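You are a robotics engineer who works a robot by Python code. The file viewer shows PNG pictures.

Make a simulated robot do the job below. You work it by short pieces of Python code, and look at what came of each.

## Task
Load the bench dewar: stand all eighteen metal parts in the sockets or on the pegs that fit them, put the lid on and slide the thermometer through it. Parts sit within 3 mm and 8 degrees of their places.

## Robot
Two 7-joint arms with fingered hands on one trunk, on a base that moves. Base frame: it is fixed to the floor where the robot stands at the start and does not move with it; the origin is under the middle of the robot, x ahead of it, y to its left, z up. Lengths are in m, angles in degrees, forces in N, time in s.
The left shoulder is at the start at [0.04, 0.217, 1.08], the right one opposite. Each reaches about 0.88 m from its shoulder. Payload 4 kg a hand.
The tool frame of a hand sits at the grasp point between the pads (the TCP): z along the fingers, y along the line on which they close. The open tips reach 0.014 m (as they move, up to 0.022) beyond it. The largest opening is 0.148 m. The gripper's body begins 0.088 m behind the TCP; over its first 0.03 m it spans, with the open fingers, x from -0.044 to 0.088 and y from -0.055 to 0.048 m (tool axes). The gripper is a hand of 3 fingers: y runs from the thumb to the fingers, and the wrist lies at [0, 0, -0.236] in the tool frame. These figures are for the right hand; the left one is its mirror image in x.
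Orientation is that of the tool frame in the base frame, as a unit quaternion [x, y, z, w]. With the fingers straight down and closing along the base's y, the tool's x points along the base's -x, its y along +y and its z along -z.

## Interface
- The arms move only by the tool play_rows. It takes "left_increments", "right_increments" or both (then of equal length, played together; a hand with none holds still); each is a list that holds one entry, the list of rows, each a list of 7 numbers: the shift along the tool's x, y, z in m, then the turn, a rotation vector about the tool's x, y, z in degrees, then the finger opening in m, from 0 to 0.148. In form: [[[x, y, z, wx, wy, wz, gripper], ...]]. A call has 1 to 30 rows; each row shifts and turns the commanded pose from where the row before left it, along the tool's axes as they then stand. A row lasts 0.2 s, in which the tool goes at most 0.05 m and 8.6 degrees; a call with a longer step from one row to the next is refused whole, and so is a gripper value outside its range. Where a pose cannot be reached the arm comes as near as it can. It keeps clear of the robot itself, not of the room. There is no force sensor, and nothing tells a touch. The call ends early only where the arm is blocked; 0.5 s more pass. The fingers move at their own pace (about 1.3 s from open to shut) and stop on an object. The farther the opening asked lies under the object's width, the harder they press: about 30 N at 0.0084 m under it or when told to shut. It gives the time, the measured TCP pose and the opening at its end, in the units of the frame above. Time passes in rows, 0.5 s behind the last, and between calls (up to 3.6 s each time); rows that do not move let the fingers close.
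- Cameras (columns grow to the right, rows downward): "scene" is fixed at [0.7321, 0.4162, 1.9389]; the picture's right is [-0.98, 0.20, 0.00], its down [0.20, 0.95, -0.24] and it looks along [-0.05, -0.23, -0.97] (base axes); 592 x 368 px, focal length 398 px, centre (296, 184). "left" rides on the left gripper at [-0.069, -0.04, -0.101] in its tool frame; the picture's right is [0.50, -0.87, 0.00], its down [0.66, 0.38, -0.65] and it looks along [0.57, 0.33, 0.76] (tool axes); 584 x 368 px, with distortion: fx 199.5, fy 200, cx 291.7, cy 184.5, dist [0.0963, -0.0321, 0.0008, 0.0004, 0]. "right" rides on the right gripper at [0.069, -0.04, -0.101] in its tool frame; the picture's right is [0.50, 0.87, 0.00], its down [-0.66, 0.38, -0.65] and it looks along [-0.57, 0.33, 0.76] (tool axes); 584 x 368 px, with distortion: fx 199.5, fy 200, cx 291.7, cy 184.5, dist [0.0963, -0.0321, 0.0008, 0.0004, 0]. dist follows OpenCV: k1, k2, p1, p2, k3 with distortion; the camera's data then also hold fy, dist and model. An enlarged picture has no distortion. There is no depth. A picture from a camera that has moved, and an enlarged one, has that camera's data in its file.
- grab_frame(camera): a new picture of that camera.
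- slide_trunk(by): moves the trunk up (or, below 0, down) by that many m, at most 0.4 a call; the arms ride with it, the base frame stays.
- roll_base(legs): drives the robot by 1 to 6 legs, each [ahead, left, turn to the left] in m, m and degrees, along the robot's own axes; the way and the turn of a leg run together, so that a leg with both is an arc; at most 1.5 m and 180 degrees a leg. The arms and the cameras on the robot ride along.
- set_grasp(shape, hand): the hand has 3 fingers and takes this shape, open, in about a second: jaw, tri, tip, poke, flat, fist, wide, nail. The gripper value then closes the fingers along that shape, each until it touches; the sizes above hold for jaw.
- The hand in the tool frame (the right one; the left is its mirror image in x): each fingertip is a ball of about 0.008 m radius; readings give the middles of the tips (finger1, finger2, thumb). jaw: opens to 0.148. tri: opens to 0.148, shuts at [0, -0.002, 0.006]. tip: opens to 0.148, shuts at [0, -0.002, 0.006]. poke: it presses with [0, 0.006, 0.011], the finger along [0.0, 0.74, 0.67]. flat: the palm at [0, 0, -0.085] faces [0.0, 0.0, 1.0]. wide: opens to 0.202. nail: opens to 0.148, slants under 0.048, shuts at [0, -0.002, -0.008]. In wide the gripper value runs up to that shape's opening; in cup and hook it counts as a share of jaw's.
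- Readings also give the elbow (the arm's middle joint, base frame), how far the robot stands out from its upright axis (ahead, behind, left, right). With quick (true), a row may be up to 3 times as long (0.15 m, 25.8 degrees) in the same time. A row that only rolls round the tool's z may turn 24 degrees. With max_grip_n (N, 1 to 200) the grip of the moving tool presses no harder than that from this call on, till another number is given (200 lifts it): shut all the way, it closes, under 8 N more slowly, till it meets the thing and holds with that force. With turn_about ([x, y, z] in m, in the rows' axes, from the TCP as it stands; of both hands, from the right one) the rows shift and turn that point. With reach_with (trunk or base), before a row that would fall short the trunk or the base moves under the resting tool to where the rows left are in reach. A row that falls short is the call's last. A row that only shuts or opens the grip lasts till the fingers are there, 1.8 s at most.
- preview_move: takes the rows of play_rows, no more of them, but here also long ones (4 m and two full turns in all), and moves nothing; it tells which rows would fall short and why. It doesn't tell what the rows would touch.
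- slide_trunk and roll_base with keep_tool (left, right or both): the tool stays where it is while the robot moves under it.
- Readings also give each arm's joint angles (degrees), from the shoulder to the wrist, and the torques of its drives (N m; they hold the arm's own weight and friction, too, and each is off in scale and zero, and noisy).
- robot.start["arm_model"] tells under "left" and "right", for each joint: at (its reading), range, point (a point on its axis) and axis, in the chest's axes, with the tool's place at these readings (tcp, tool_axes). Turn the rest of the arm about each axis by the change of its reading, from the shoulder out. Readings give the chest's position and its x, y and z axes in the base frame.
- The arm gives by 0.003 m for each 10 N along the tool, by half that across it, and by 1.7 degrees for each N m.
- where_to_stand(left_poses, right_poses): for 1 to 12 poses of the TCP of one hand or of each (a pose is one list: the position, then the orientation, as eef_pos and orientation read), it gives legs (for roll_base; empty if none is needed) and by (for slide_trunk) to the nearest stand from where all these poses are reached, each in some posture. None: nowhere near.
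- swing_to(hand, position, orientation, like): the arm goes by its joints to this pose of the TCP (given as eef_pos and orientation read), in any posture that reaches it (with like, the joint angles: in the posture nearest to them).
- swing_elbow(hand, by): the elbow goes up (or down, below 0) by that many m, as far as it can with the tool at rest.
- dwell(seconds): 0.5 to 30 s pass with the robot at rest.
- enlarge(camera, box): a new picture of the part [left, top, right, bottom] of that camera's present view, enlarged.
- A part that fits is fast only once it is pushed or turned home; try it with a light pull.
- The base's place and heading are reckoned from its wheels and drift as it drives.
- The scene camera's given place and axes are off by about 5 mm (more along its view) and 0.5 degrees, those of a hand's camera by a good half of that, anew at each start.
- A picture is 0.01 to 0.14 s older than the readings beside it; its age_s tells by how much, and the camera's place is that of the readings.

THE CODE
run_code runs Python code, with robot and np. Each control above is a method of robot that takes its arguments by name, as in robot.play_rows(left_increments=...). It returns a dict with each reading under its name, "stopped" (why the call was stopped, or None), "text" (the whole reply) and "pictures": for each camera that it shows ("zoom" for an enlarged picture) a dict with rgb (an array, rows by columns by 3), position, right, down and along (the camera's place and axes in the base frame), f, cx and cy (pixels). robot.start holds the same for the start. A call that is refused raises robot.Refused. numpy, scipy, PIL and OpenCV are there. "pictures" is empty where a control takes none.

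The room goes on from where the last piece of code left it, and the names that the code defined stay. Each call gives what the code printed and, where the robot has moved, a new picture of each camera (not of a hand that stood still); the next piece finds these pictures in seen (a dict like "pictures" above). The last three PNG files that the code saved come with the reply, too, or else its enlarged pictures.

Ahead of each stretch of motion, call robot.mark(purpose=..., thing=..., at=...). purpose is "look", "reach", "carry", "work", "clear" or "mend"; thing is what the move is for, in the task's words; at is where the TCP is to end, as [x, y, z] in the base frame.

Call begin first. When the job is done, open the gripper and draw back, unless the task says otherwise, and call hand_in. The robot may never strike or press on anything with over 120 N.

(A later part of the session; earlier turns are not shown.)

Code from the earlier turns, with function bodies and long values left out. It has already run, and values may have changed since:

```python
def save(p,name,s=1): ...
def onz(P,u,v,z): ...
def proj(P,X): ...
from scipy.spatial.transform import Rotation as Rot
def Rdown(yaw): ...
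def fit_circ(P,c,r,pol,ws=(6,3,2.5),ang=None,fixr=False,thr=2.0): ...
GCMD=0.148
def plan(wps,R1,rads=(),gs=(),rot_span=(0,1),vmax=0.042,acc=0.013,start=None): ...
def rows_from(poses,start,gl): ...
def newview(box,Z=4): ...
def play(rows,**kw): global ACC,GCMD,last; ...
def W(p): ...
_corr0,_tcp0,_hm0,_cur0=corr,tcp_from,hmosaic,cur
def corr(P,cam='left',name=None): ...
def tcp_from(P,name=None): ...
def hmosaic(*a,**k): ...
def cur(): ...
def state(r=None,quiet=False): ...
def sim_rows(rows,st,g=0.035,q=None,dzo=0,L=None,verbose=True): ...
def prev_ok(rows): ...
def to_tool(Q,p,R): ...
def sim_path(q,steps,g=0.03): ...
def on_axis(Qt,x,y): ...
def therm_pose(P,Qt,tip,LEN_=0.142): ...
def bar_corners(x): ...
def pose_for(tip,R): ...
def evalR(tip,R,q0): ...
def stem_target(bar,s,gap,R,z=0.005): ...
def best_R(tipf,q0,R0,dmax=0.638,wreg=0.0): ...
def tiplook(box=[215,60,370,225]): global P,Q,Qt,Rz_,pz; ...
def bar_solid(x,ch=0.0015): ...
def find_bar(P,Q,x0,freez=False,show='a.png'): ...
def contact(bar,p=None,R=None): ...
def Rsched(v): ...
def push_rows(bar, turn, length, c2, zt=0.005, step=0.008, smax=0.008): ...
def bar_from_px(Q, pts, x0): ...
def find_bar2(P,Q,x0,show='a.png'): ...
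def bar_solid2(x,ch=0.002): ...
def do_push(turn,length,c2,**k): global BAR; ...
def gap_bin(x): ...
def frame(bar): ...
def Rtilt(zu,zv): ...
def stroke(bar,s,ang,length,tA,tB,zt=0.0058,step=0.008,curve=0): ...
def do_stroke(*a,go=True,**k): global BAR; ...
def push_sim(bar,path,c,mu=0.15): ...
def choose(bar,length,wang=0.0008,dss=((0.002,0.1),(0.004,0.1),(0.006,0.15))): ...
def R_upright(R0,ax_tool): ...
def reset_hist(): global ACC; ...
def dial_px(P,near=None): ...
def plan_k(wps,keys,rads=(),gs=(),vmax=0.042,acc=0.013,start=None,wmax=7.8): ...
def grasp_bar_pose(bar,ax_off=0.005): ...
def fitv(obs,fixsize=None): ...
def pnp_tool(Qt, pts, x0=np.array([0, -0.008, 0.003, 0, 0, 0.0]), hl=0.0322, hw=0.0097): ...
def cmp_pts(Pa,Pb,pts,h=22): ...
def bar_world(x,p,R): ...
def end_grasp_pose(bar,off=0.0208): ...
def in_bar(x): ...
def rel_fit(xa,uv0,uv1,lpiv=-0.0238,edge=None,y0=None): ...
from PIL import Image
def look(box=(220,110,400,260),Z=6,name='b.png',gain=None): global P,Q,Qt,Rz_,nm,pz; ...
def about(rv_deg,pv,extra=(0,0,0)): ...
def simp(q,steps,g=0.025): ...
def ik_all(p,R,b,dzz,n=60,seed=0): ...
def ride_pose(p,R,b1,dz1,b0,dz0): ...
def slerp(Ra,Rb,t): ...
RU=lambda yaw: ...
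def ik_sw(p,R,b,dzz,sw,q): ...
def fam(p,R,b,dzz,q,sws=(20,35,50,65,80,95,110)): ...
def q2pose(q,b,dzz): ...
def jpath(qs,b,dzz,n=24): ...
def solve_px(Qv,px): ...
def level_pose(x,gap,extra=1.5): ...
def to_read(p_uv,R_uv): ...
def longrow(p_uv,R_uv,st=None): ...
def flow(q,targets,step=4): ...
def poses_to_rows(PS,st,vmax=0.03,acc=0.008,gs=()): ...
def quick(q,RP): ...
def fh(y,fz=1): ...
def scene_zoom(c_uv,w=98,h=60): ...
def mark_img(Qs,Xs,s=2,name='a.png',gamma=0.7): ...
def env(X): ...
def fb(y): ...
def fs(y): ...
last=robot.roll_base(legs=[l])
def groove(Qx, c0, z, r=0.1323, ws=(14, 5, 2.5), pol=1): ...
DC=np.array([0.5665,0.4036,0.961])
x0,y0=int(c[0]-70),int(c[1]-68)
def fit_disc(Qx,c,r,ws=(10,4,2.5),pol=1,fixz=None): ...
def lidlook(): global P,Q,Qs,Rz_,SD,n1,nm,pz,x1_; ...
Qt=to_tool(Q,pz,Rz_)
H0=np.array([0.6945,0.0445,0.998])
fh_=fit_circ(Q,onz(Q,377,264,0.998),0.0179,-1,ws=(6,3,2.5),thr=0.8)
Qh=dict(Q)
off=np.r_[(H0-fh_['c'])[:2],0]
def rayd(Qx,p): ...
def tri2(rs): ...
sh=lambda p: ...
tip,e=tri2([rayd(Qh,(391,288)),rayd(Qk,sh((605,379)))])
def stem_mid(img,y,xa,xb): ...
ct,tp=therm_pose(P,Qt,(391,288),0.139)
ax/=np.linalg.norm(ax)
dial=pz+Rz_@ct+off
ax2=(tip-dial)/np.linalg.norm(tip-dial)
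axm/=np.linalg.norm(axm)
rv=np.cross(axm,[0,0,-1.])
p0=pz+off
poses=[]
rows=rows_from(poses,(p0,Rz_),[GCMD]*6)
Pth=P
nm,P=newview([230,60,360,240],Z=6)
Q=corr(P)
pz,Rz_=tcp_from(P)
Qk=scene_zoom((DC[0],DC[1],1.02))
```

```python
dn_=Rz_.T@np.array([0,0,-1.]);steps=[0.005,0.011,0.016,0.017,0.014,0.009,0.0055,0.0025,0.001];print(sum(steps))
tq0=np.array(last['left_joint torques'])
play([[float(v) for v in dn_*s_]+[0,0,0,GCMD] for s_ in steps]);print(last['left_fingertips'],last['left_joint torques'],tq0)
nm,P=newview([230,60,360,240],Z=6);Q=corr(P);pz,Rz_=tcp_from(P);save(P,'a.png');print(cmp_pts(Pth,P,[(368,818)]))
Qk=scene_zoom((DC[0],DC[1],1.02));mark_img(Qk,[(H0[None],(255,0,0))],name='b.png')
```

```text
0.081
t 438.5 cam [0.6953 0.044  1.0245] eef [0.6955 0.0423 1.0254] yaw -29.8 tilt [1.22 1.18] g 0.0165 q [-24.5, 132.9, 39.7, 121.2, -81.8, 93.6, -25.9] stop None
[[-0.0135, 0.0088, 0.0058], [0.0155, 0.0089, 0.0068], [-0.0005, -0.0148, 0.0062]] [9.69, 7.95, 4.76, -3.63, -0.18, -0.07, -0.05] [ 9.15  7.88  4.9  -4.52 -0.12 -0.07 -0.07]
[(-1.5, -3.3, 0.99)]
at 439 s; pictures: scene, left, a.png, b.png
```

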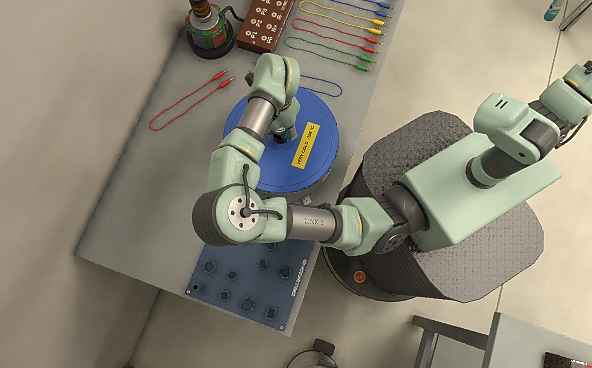

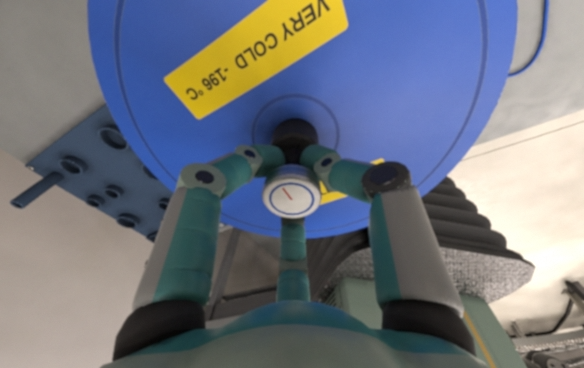

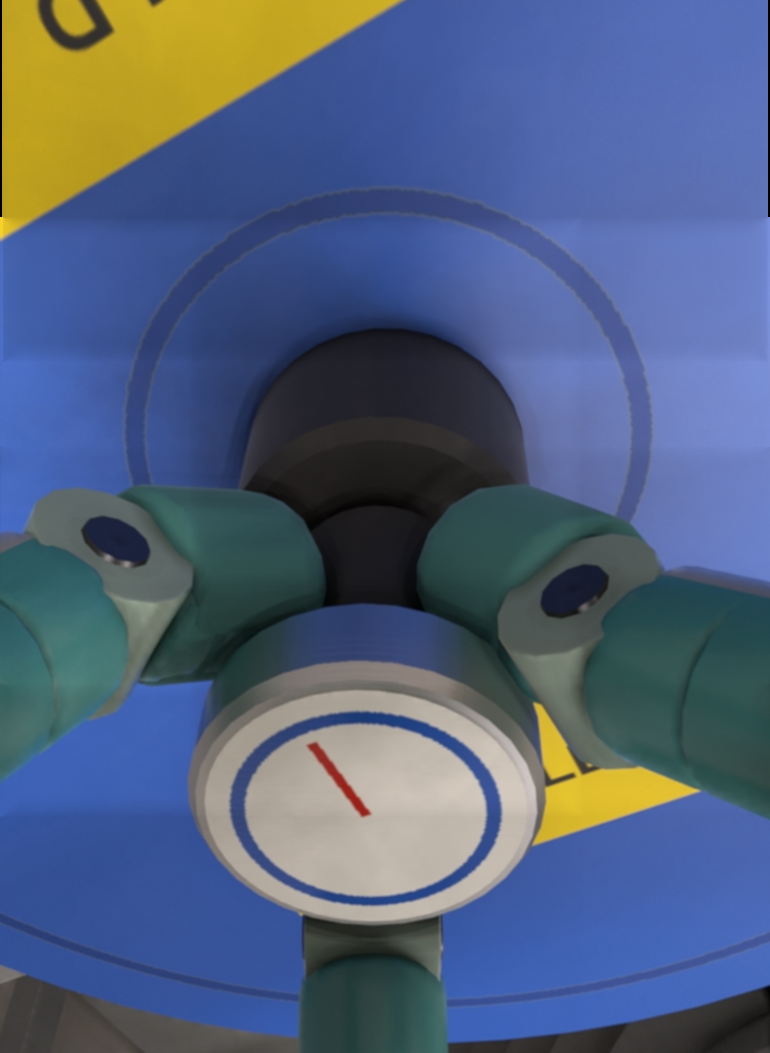

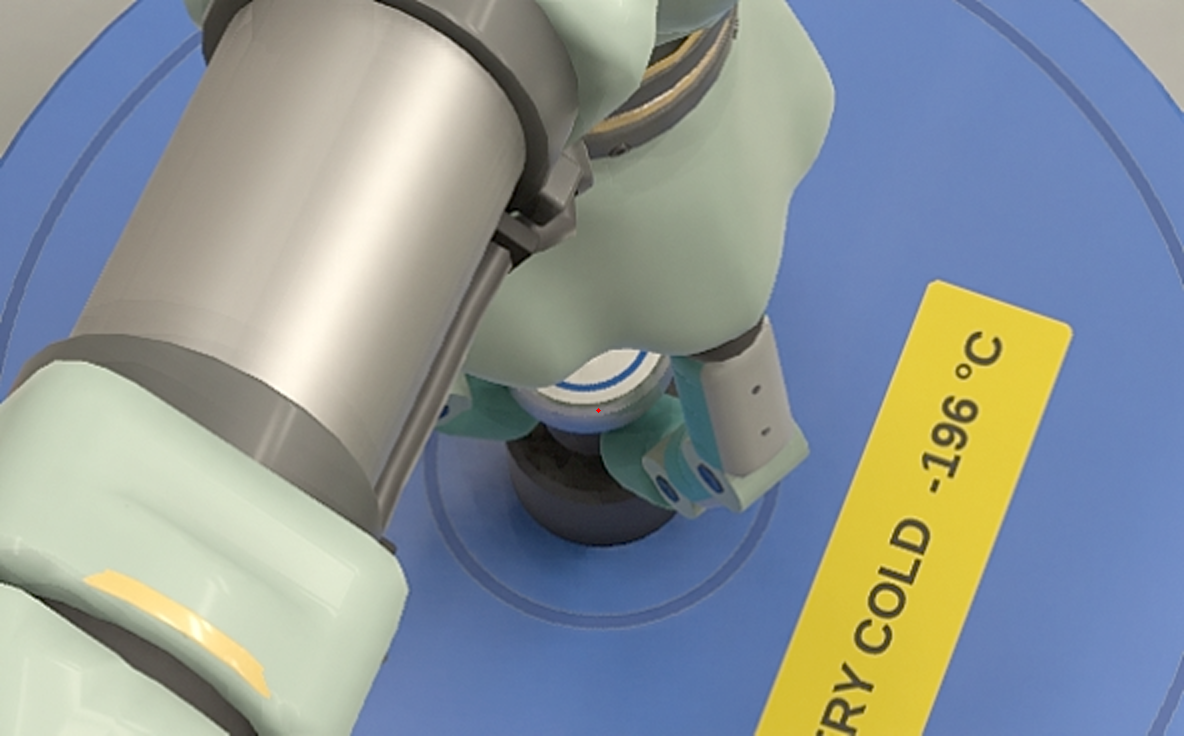

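```python
st=((pz+cur()[0])/2,Rz_);p0=st[0];T=W([0.55,0.69,1.10])
rows,tr=plan([[p0[0],p0[1],1.10],T],Rdown(-12),rads=[(0.03,0.06)],rot_span=(0.3,1),gs=[(0,0.056),(0.45,0.10)],start=st,acc=0.011)
print(len(rows));sim_rows(rows,st,0.056);assert prev_ok(rows)
robot.mark(purpose='clear',thing='thermometer',at=[float(v) for v in T])
play([[0,0,0,0,0,0,0.056]]+rows);state()
Qk=scene_zoom((DC[0],DC[1],1.02));mark_img(Qk,[(np.array([H0+[0,0,0.044]]),(255,0,0))],name='b.png')
Pw=hmosaic('left',[330,60,584,330],Z=4);save(Pw,'a.png')
```

```text
13
sim q [  48.  124.  -19.  116. -106.  138.  -71.] sw 96 elbow [0.37  0.878 1.234] err 0.0000 {'dewar': (0.05, 12, 0)}
t 443.6 cam [0.8308 0.2973 1.1004] eef [0.8308 0.2964 1.0999] yaw -12.1 tilt [ 0.02 -0.16] g 0.0989 q [49.1, 124.5, -18.7, 116.5, -105.9, 138.9, -71.5] stop None
base [  0.1047   0.4183 -39.1911] chest [0.1097 0.4165 1.0782] travel [-0.249, 0.257] q [  49.1  124.5  -18.7  116.5 -105.9  138.9  -71.5] sw 97 stop None
  tcp [0.55   0.6898 1.0999] elbow [0.369 0.88  1.23 ] {} {'pedal': 0.236, 'leg': 0.222, 't2': 0.09}
at 444 s; pictures: scene, left, b.png, a.png
```

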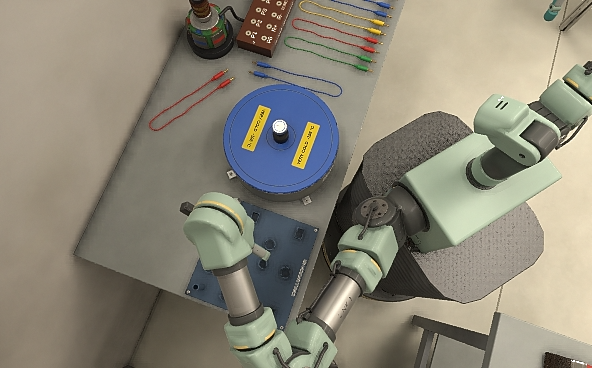

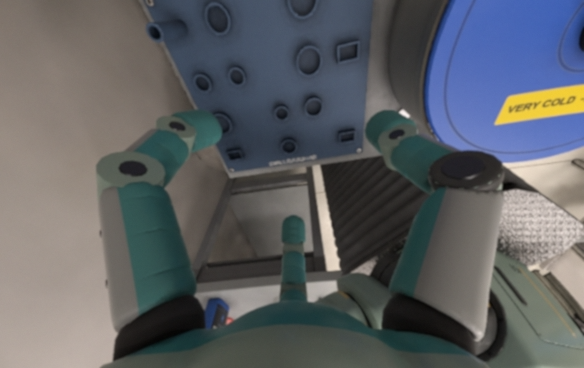

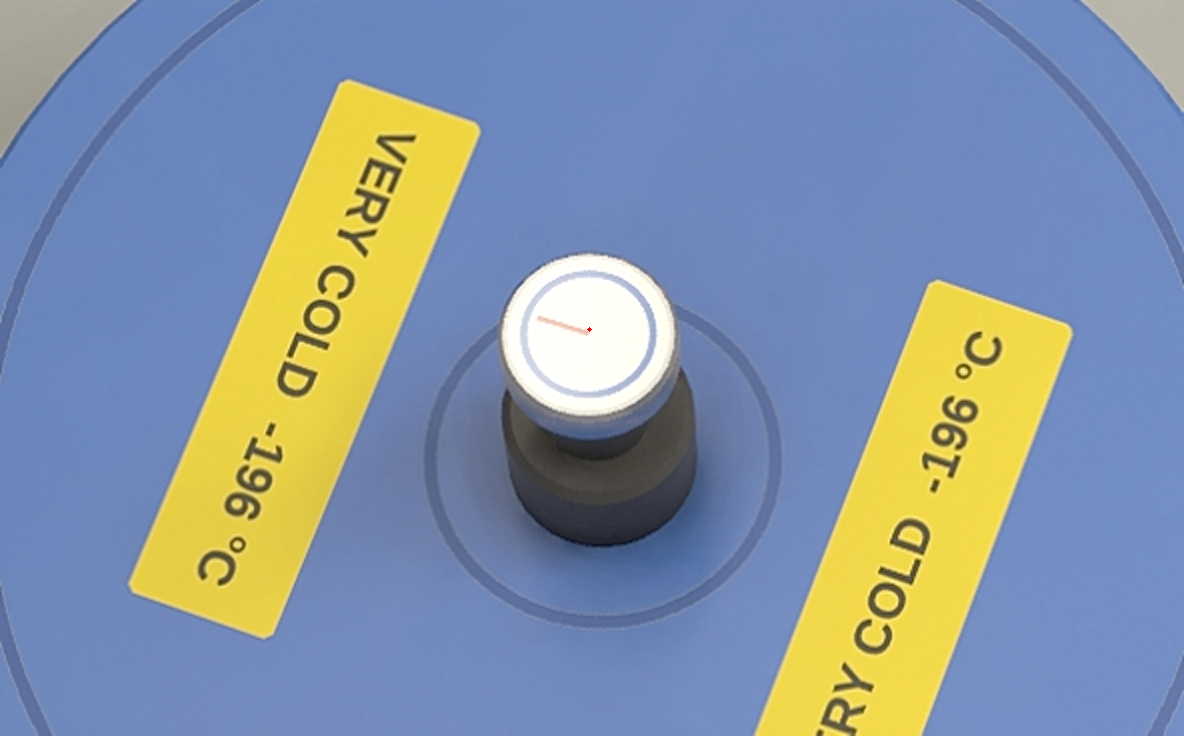

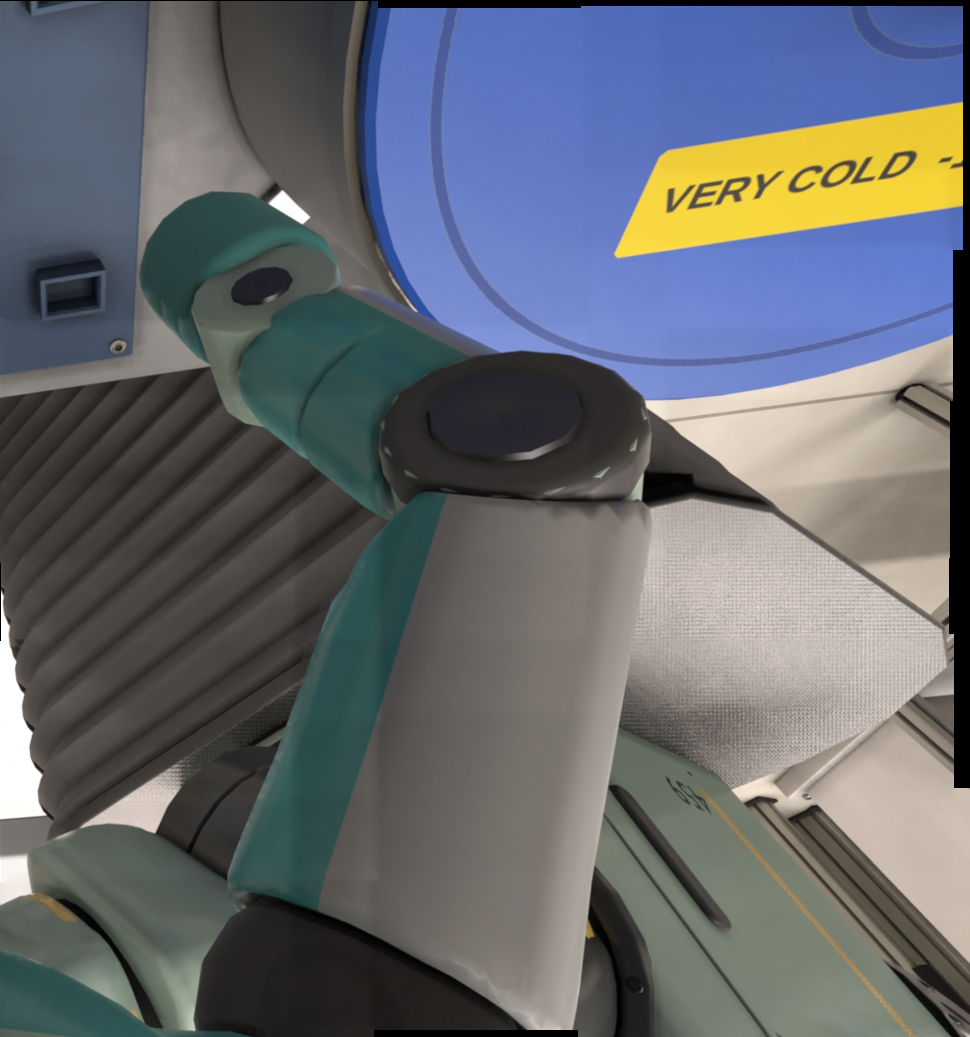

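```python
Pe=robot.grab_frame(camera='scene')['pictures']['scene'];A=robot.start['pictures']['scene']['rgb'];B=Pe['rgb']
Image.fromarray(np.vstack([A,B])).resize((1184,1472),Image.LANCZOS).save('a.png')
fit_disc(corr(_hm0('scene',[x0,y0,x0+140,y0+146],Z=6),'scene'),W(np.r_[DC[:2],0.9695]),0.1323,fixz=0.9695);print(DC)
Zr=robot.enlarge(camera='right',box=[470,190,584,262])['pictures']['zoom'];save(Zr,'b.png',2)
```

```text
disc centre [0.567  0.4037 0.9695] normal (uv) deg [ 0.07 -0.  ] n 243 240
[0.5665 0.4036 0.961 ]
at 444 s; pictures: a.png, b.png
```

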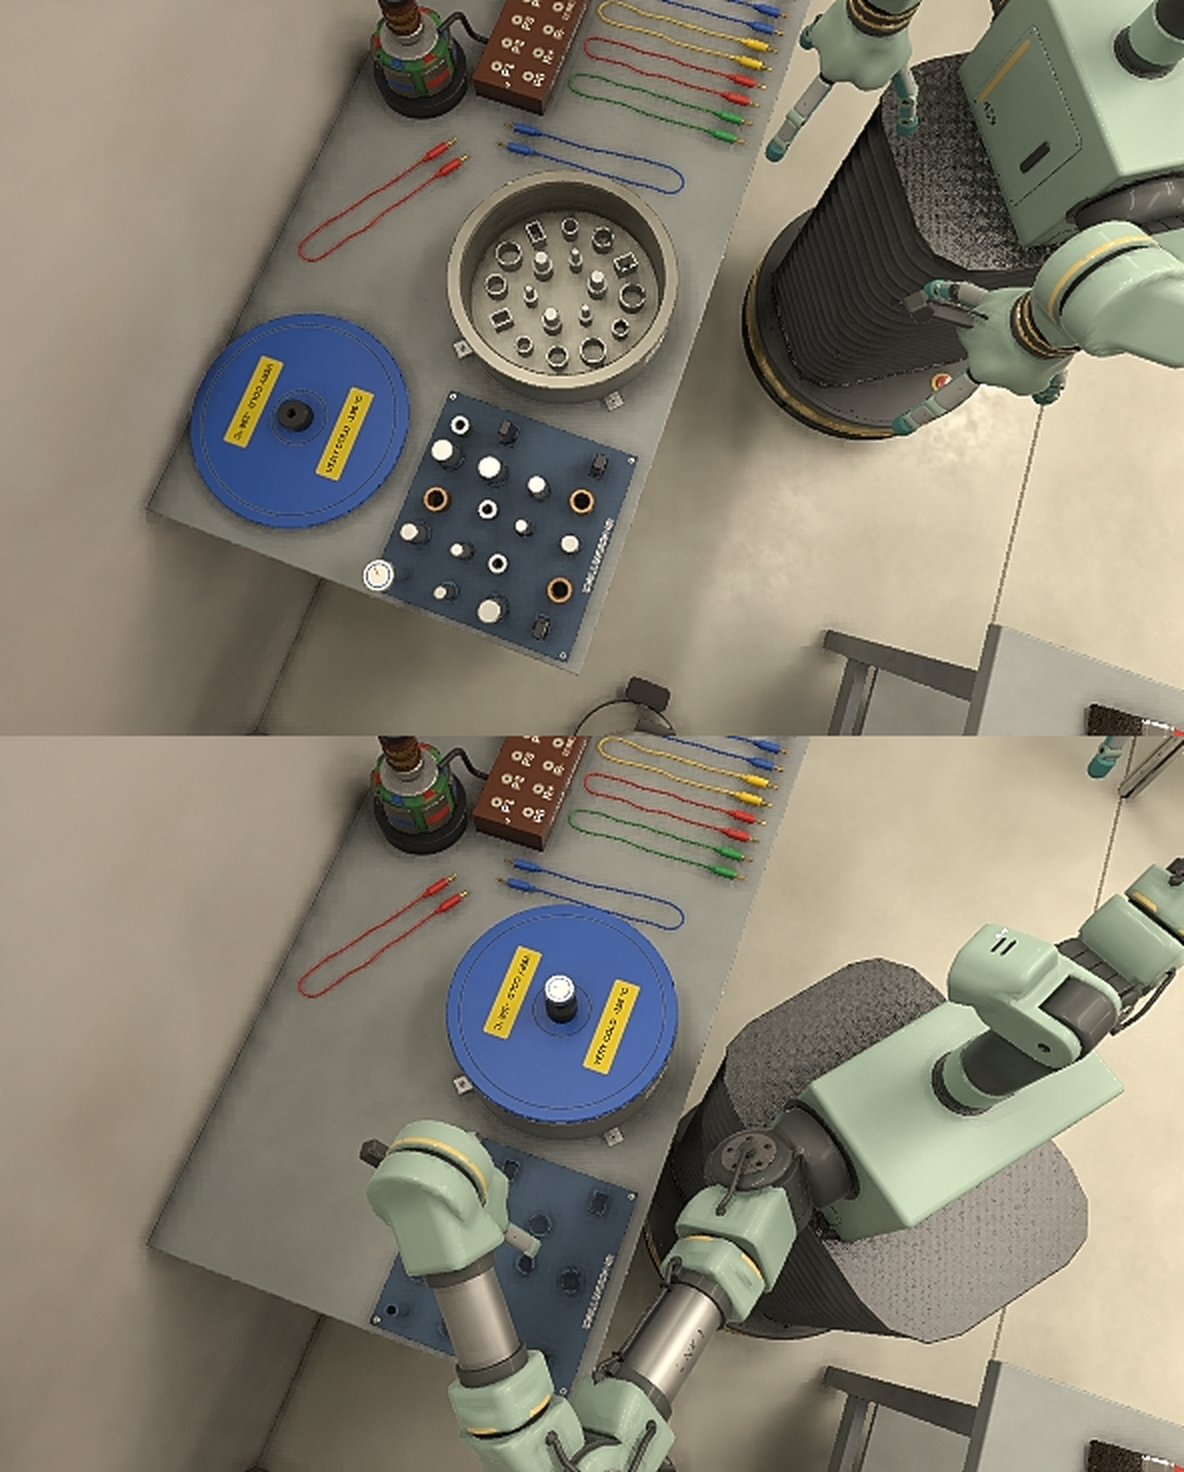

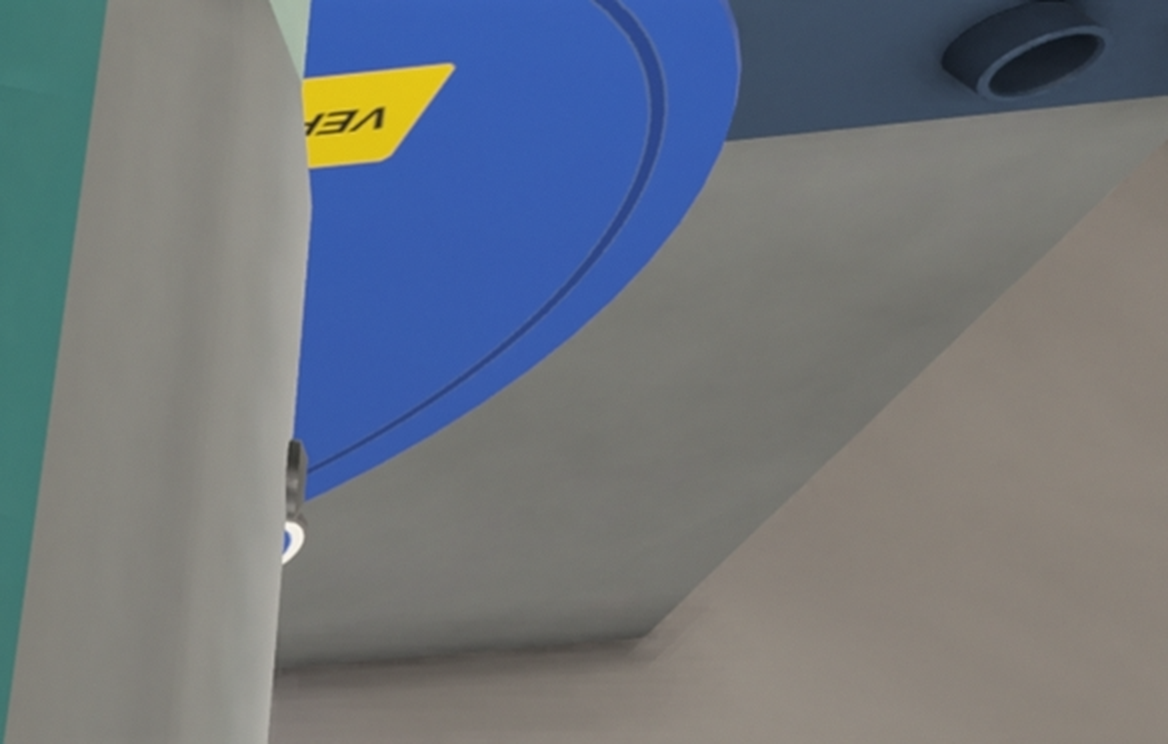

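Request:
hand_in()

```text
Handed in.
```

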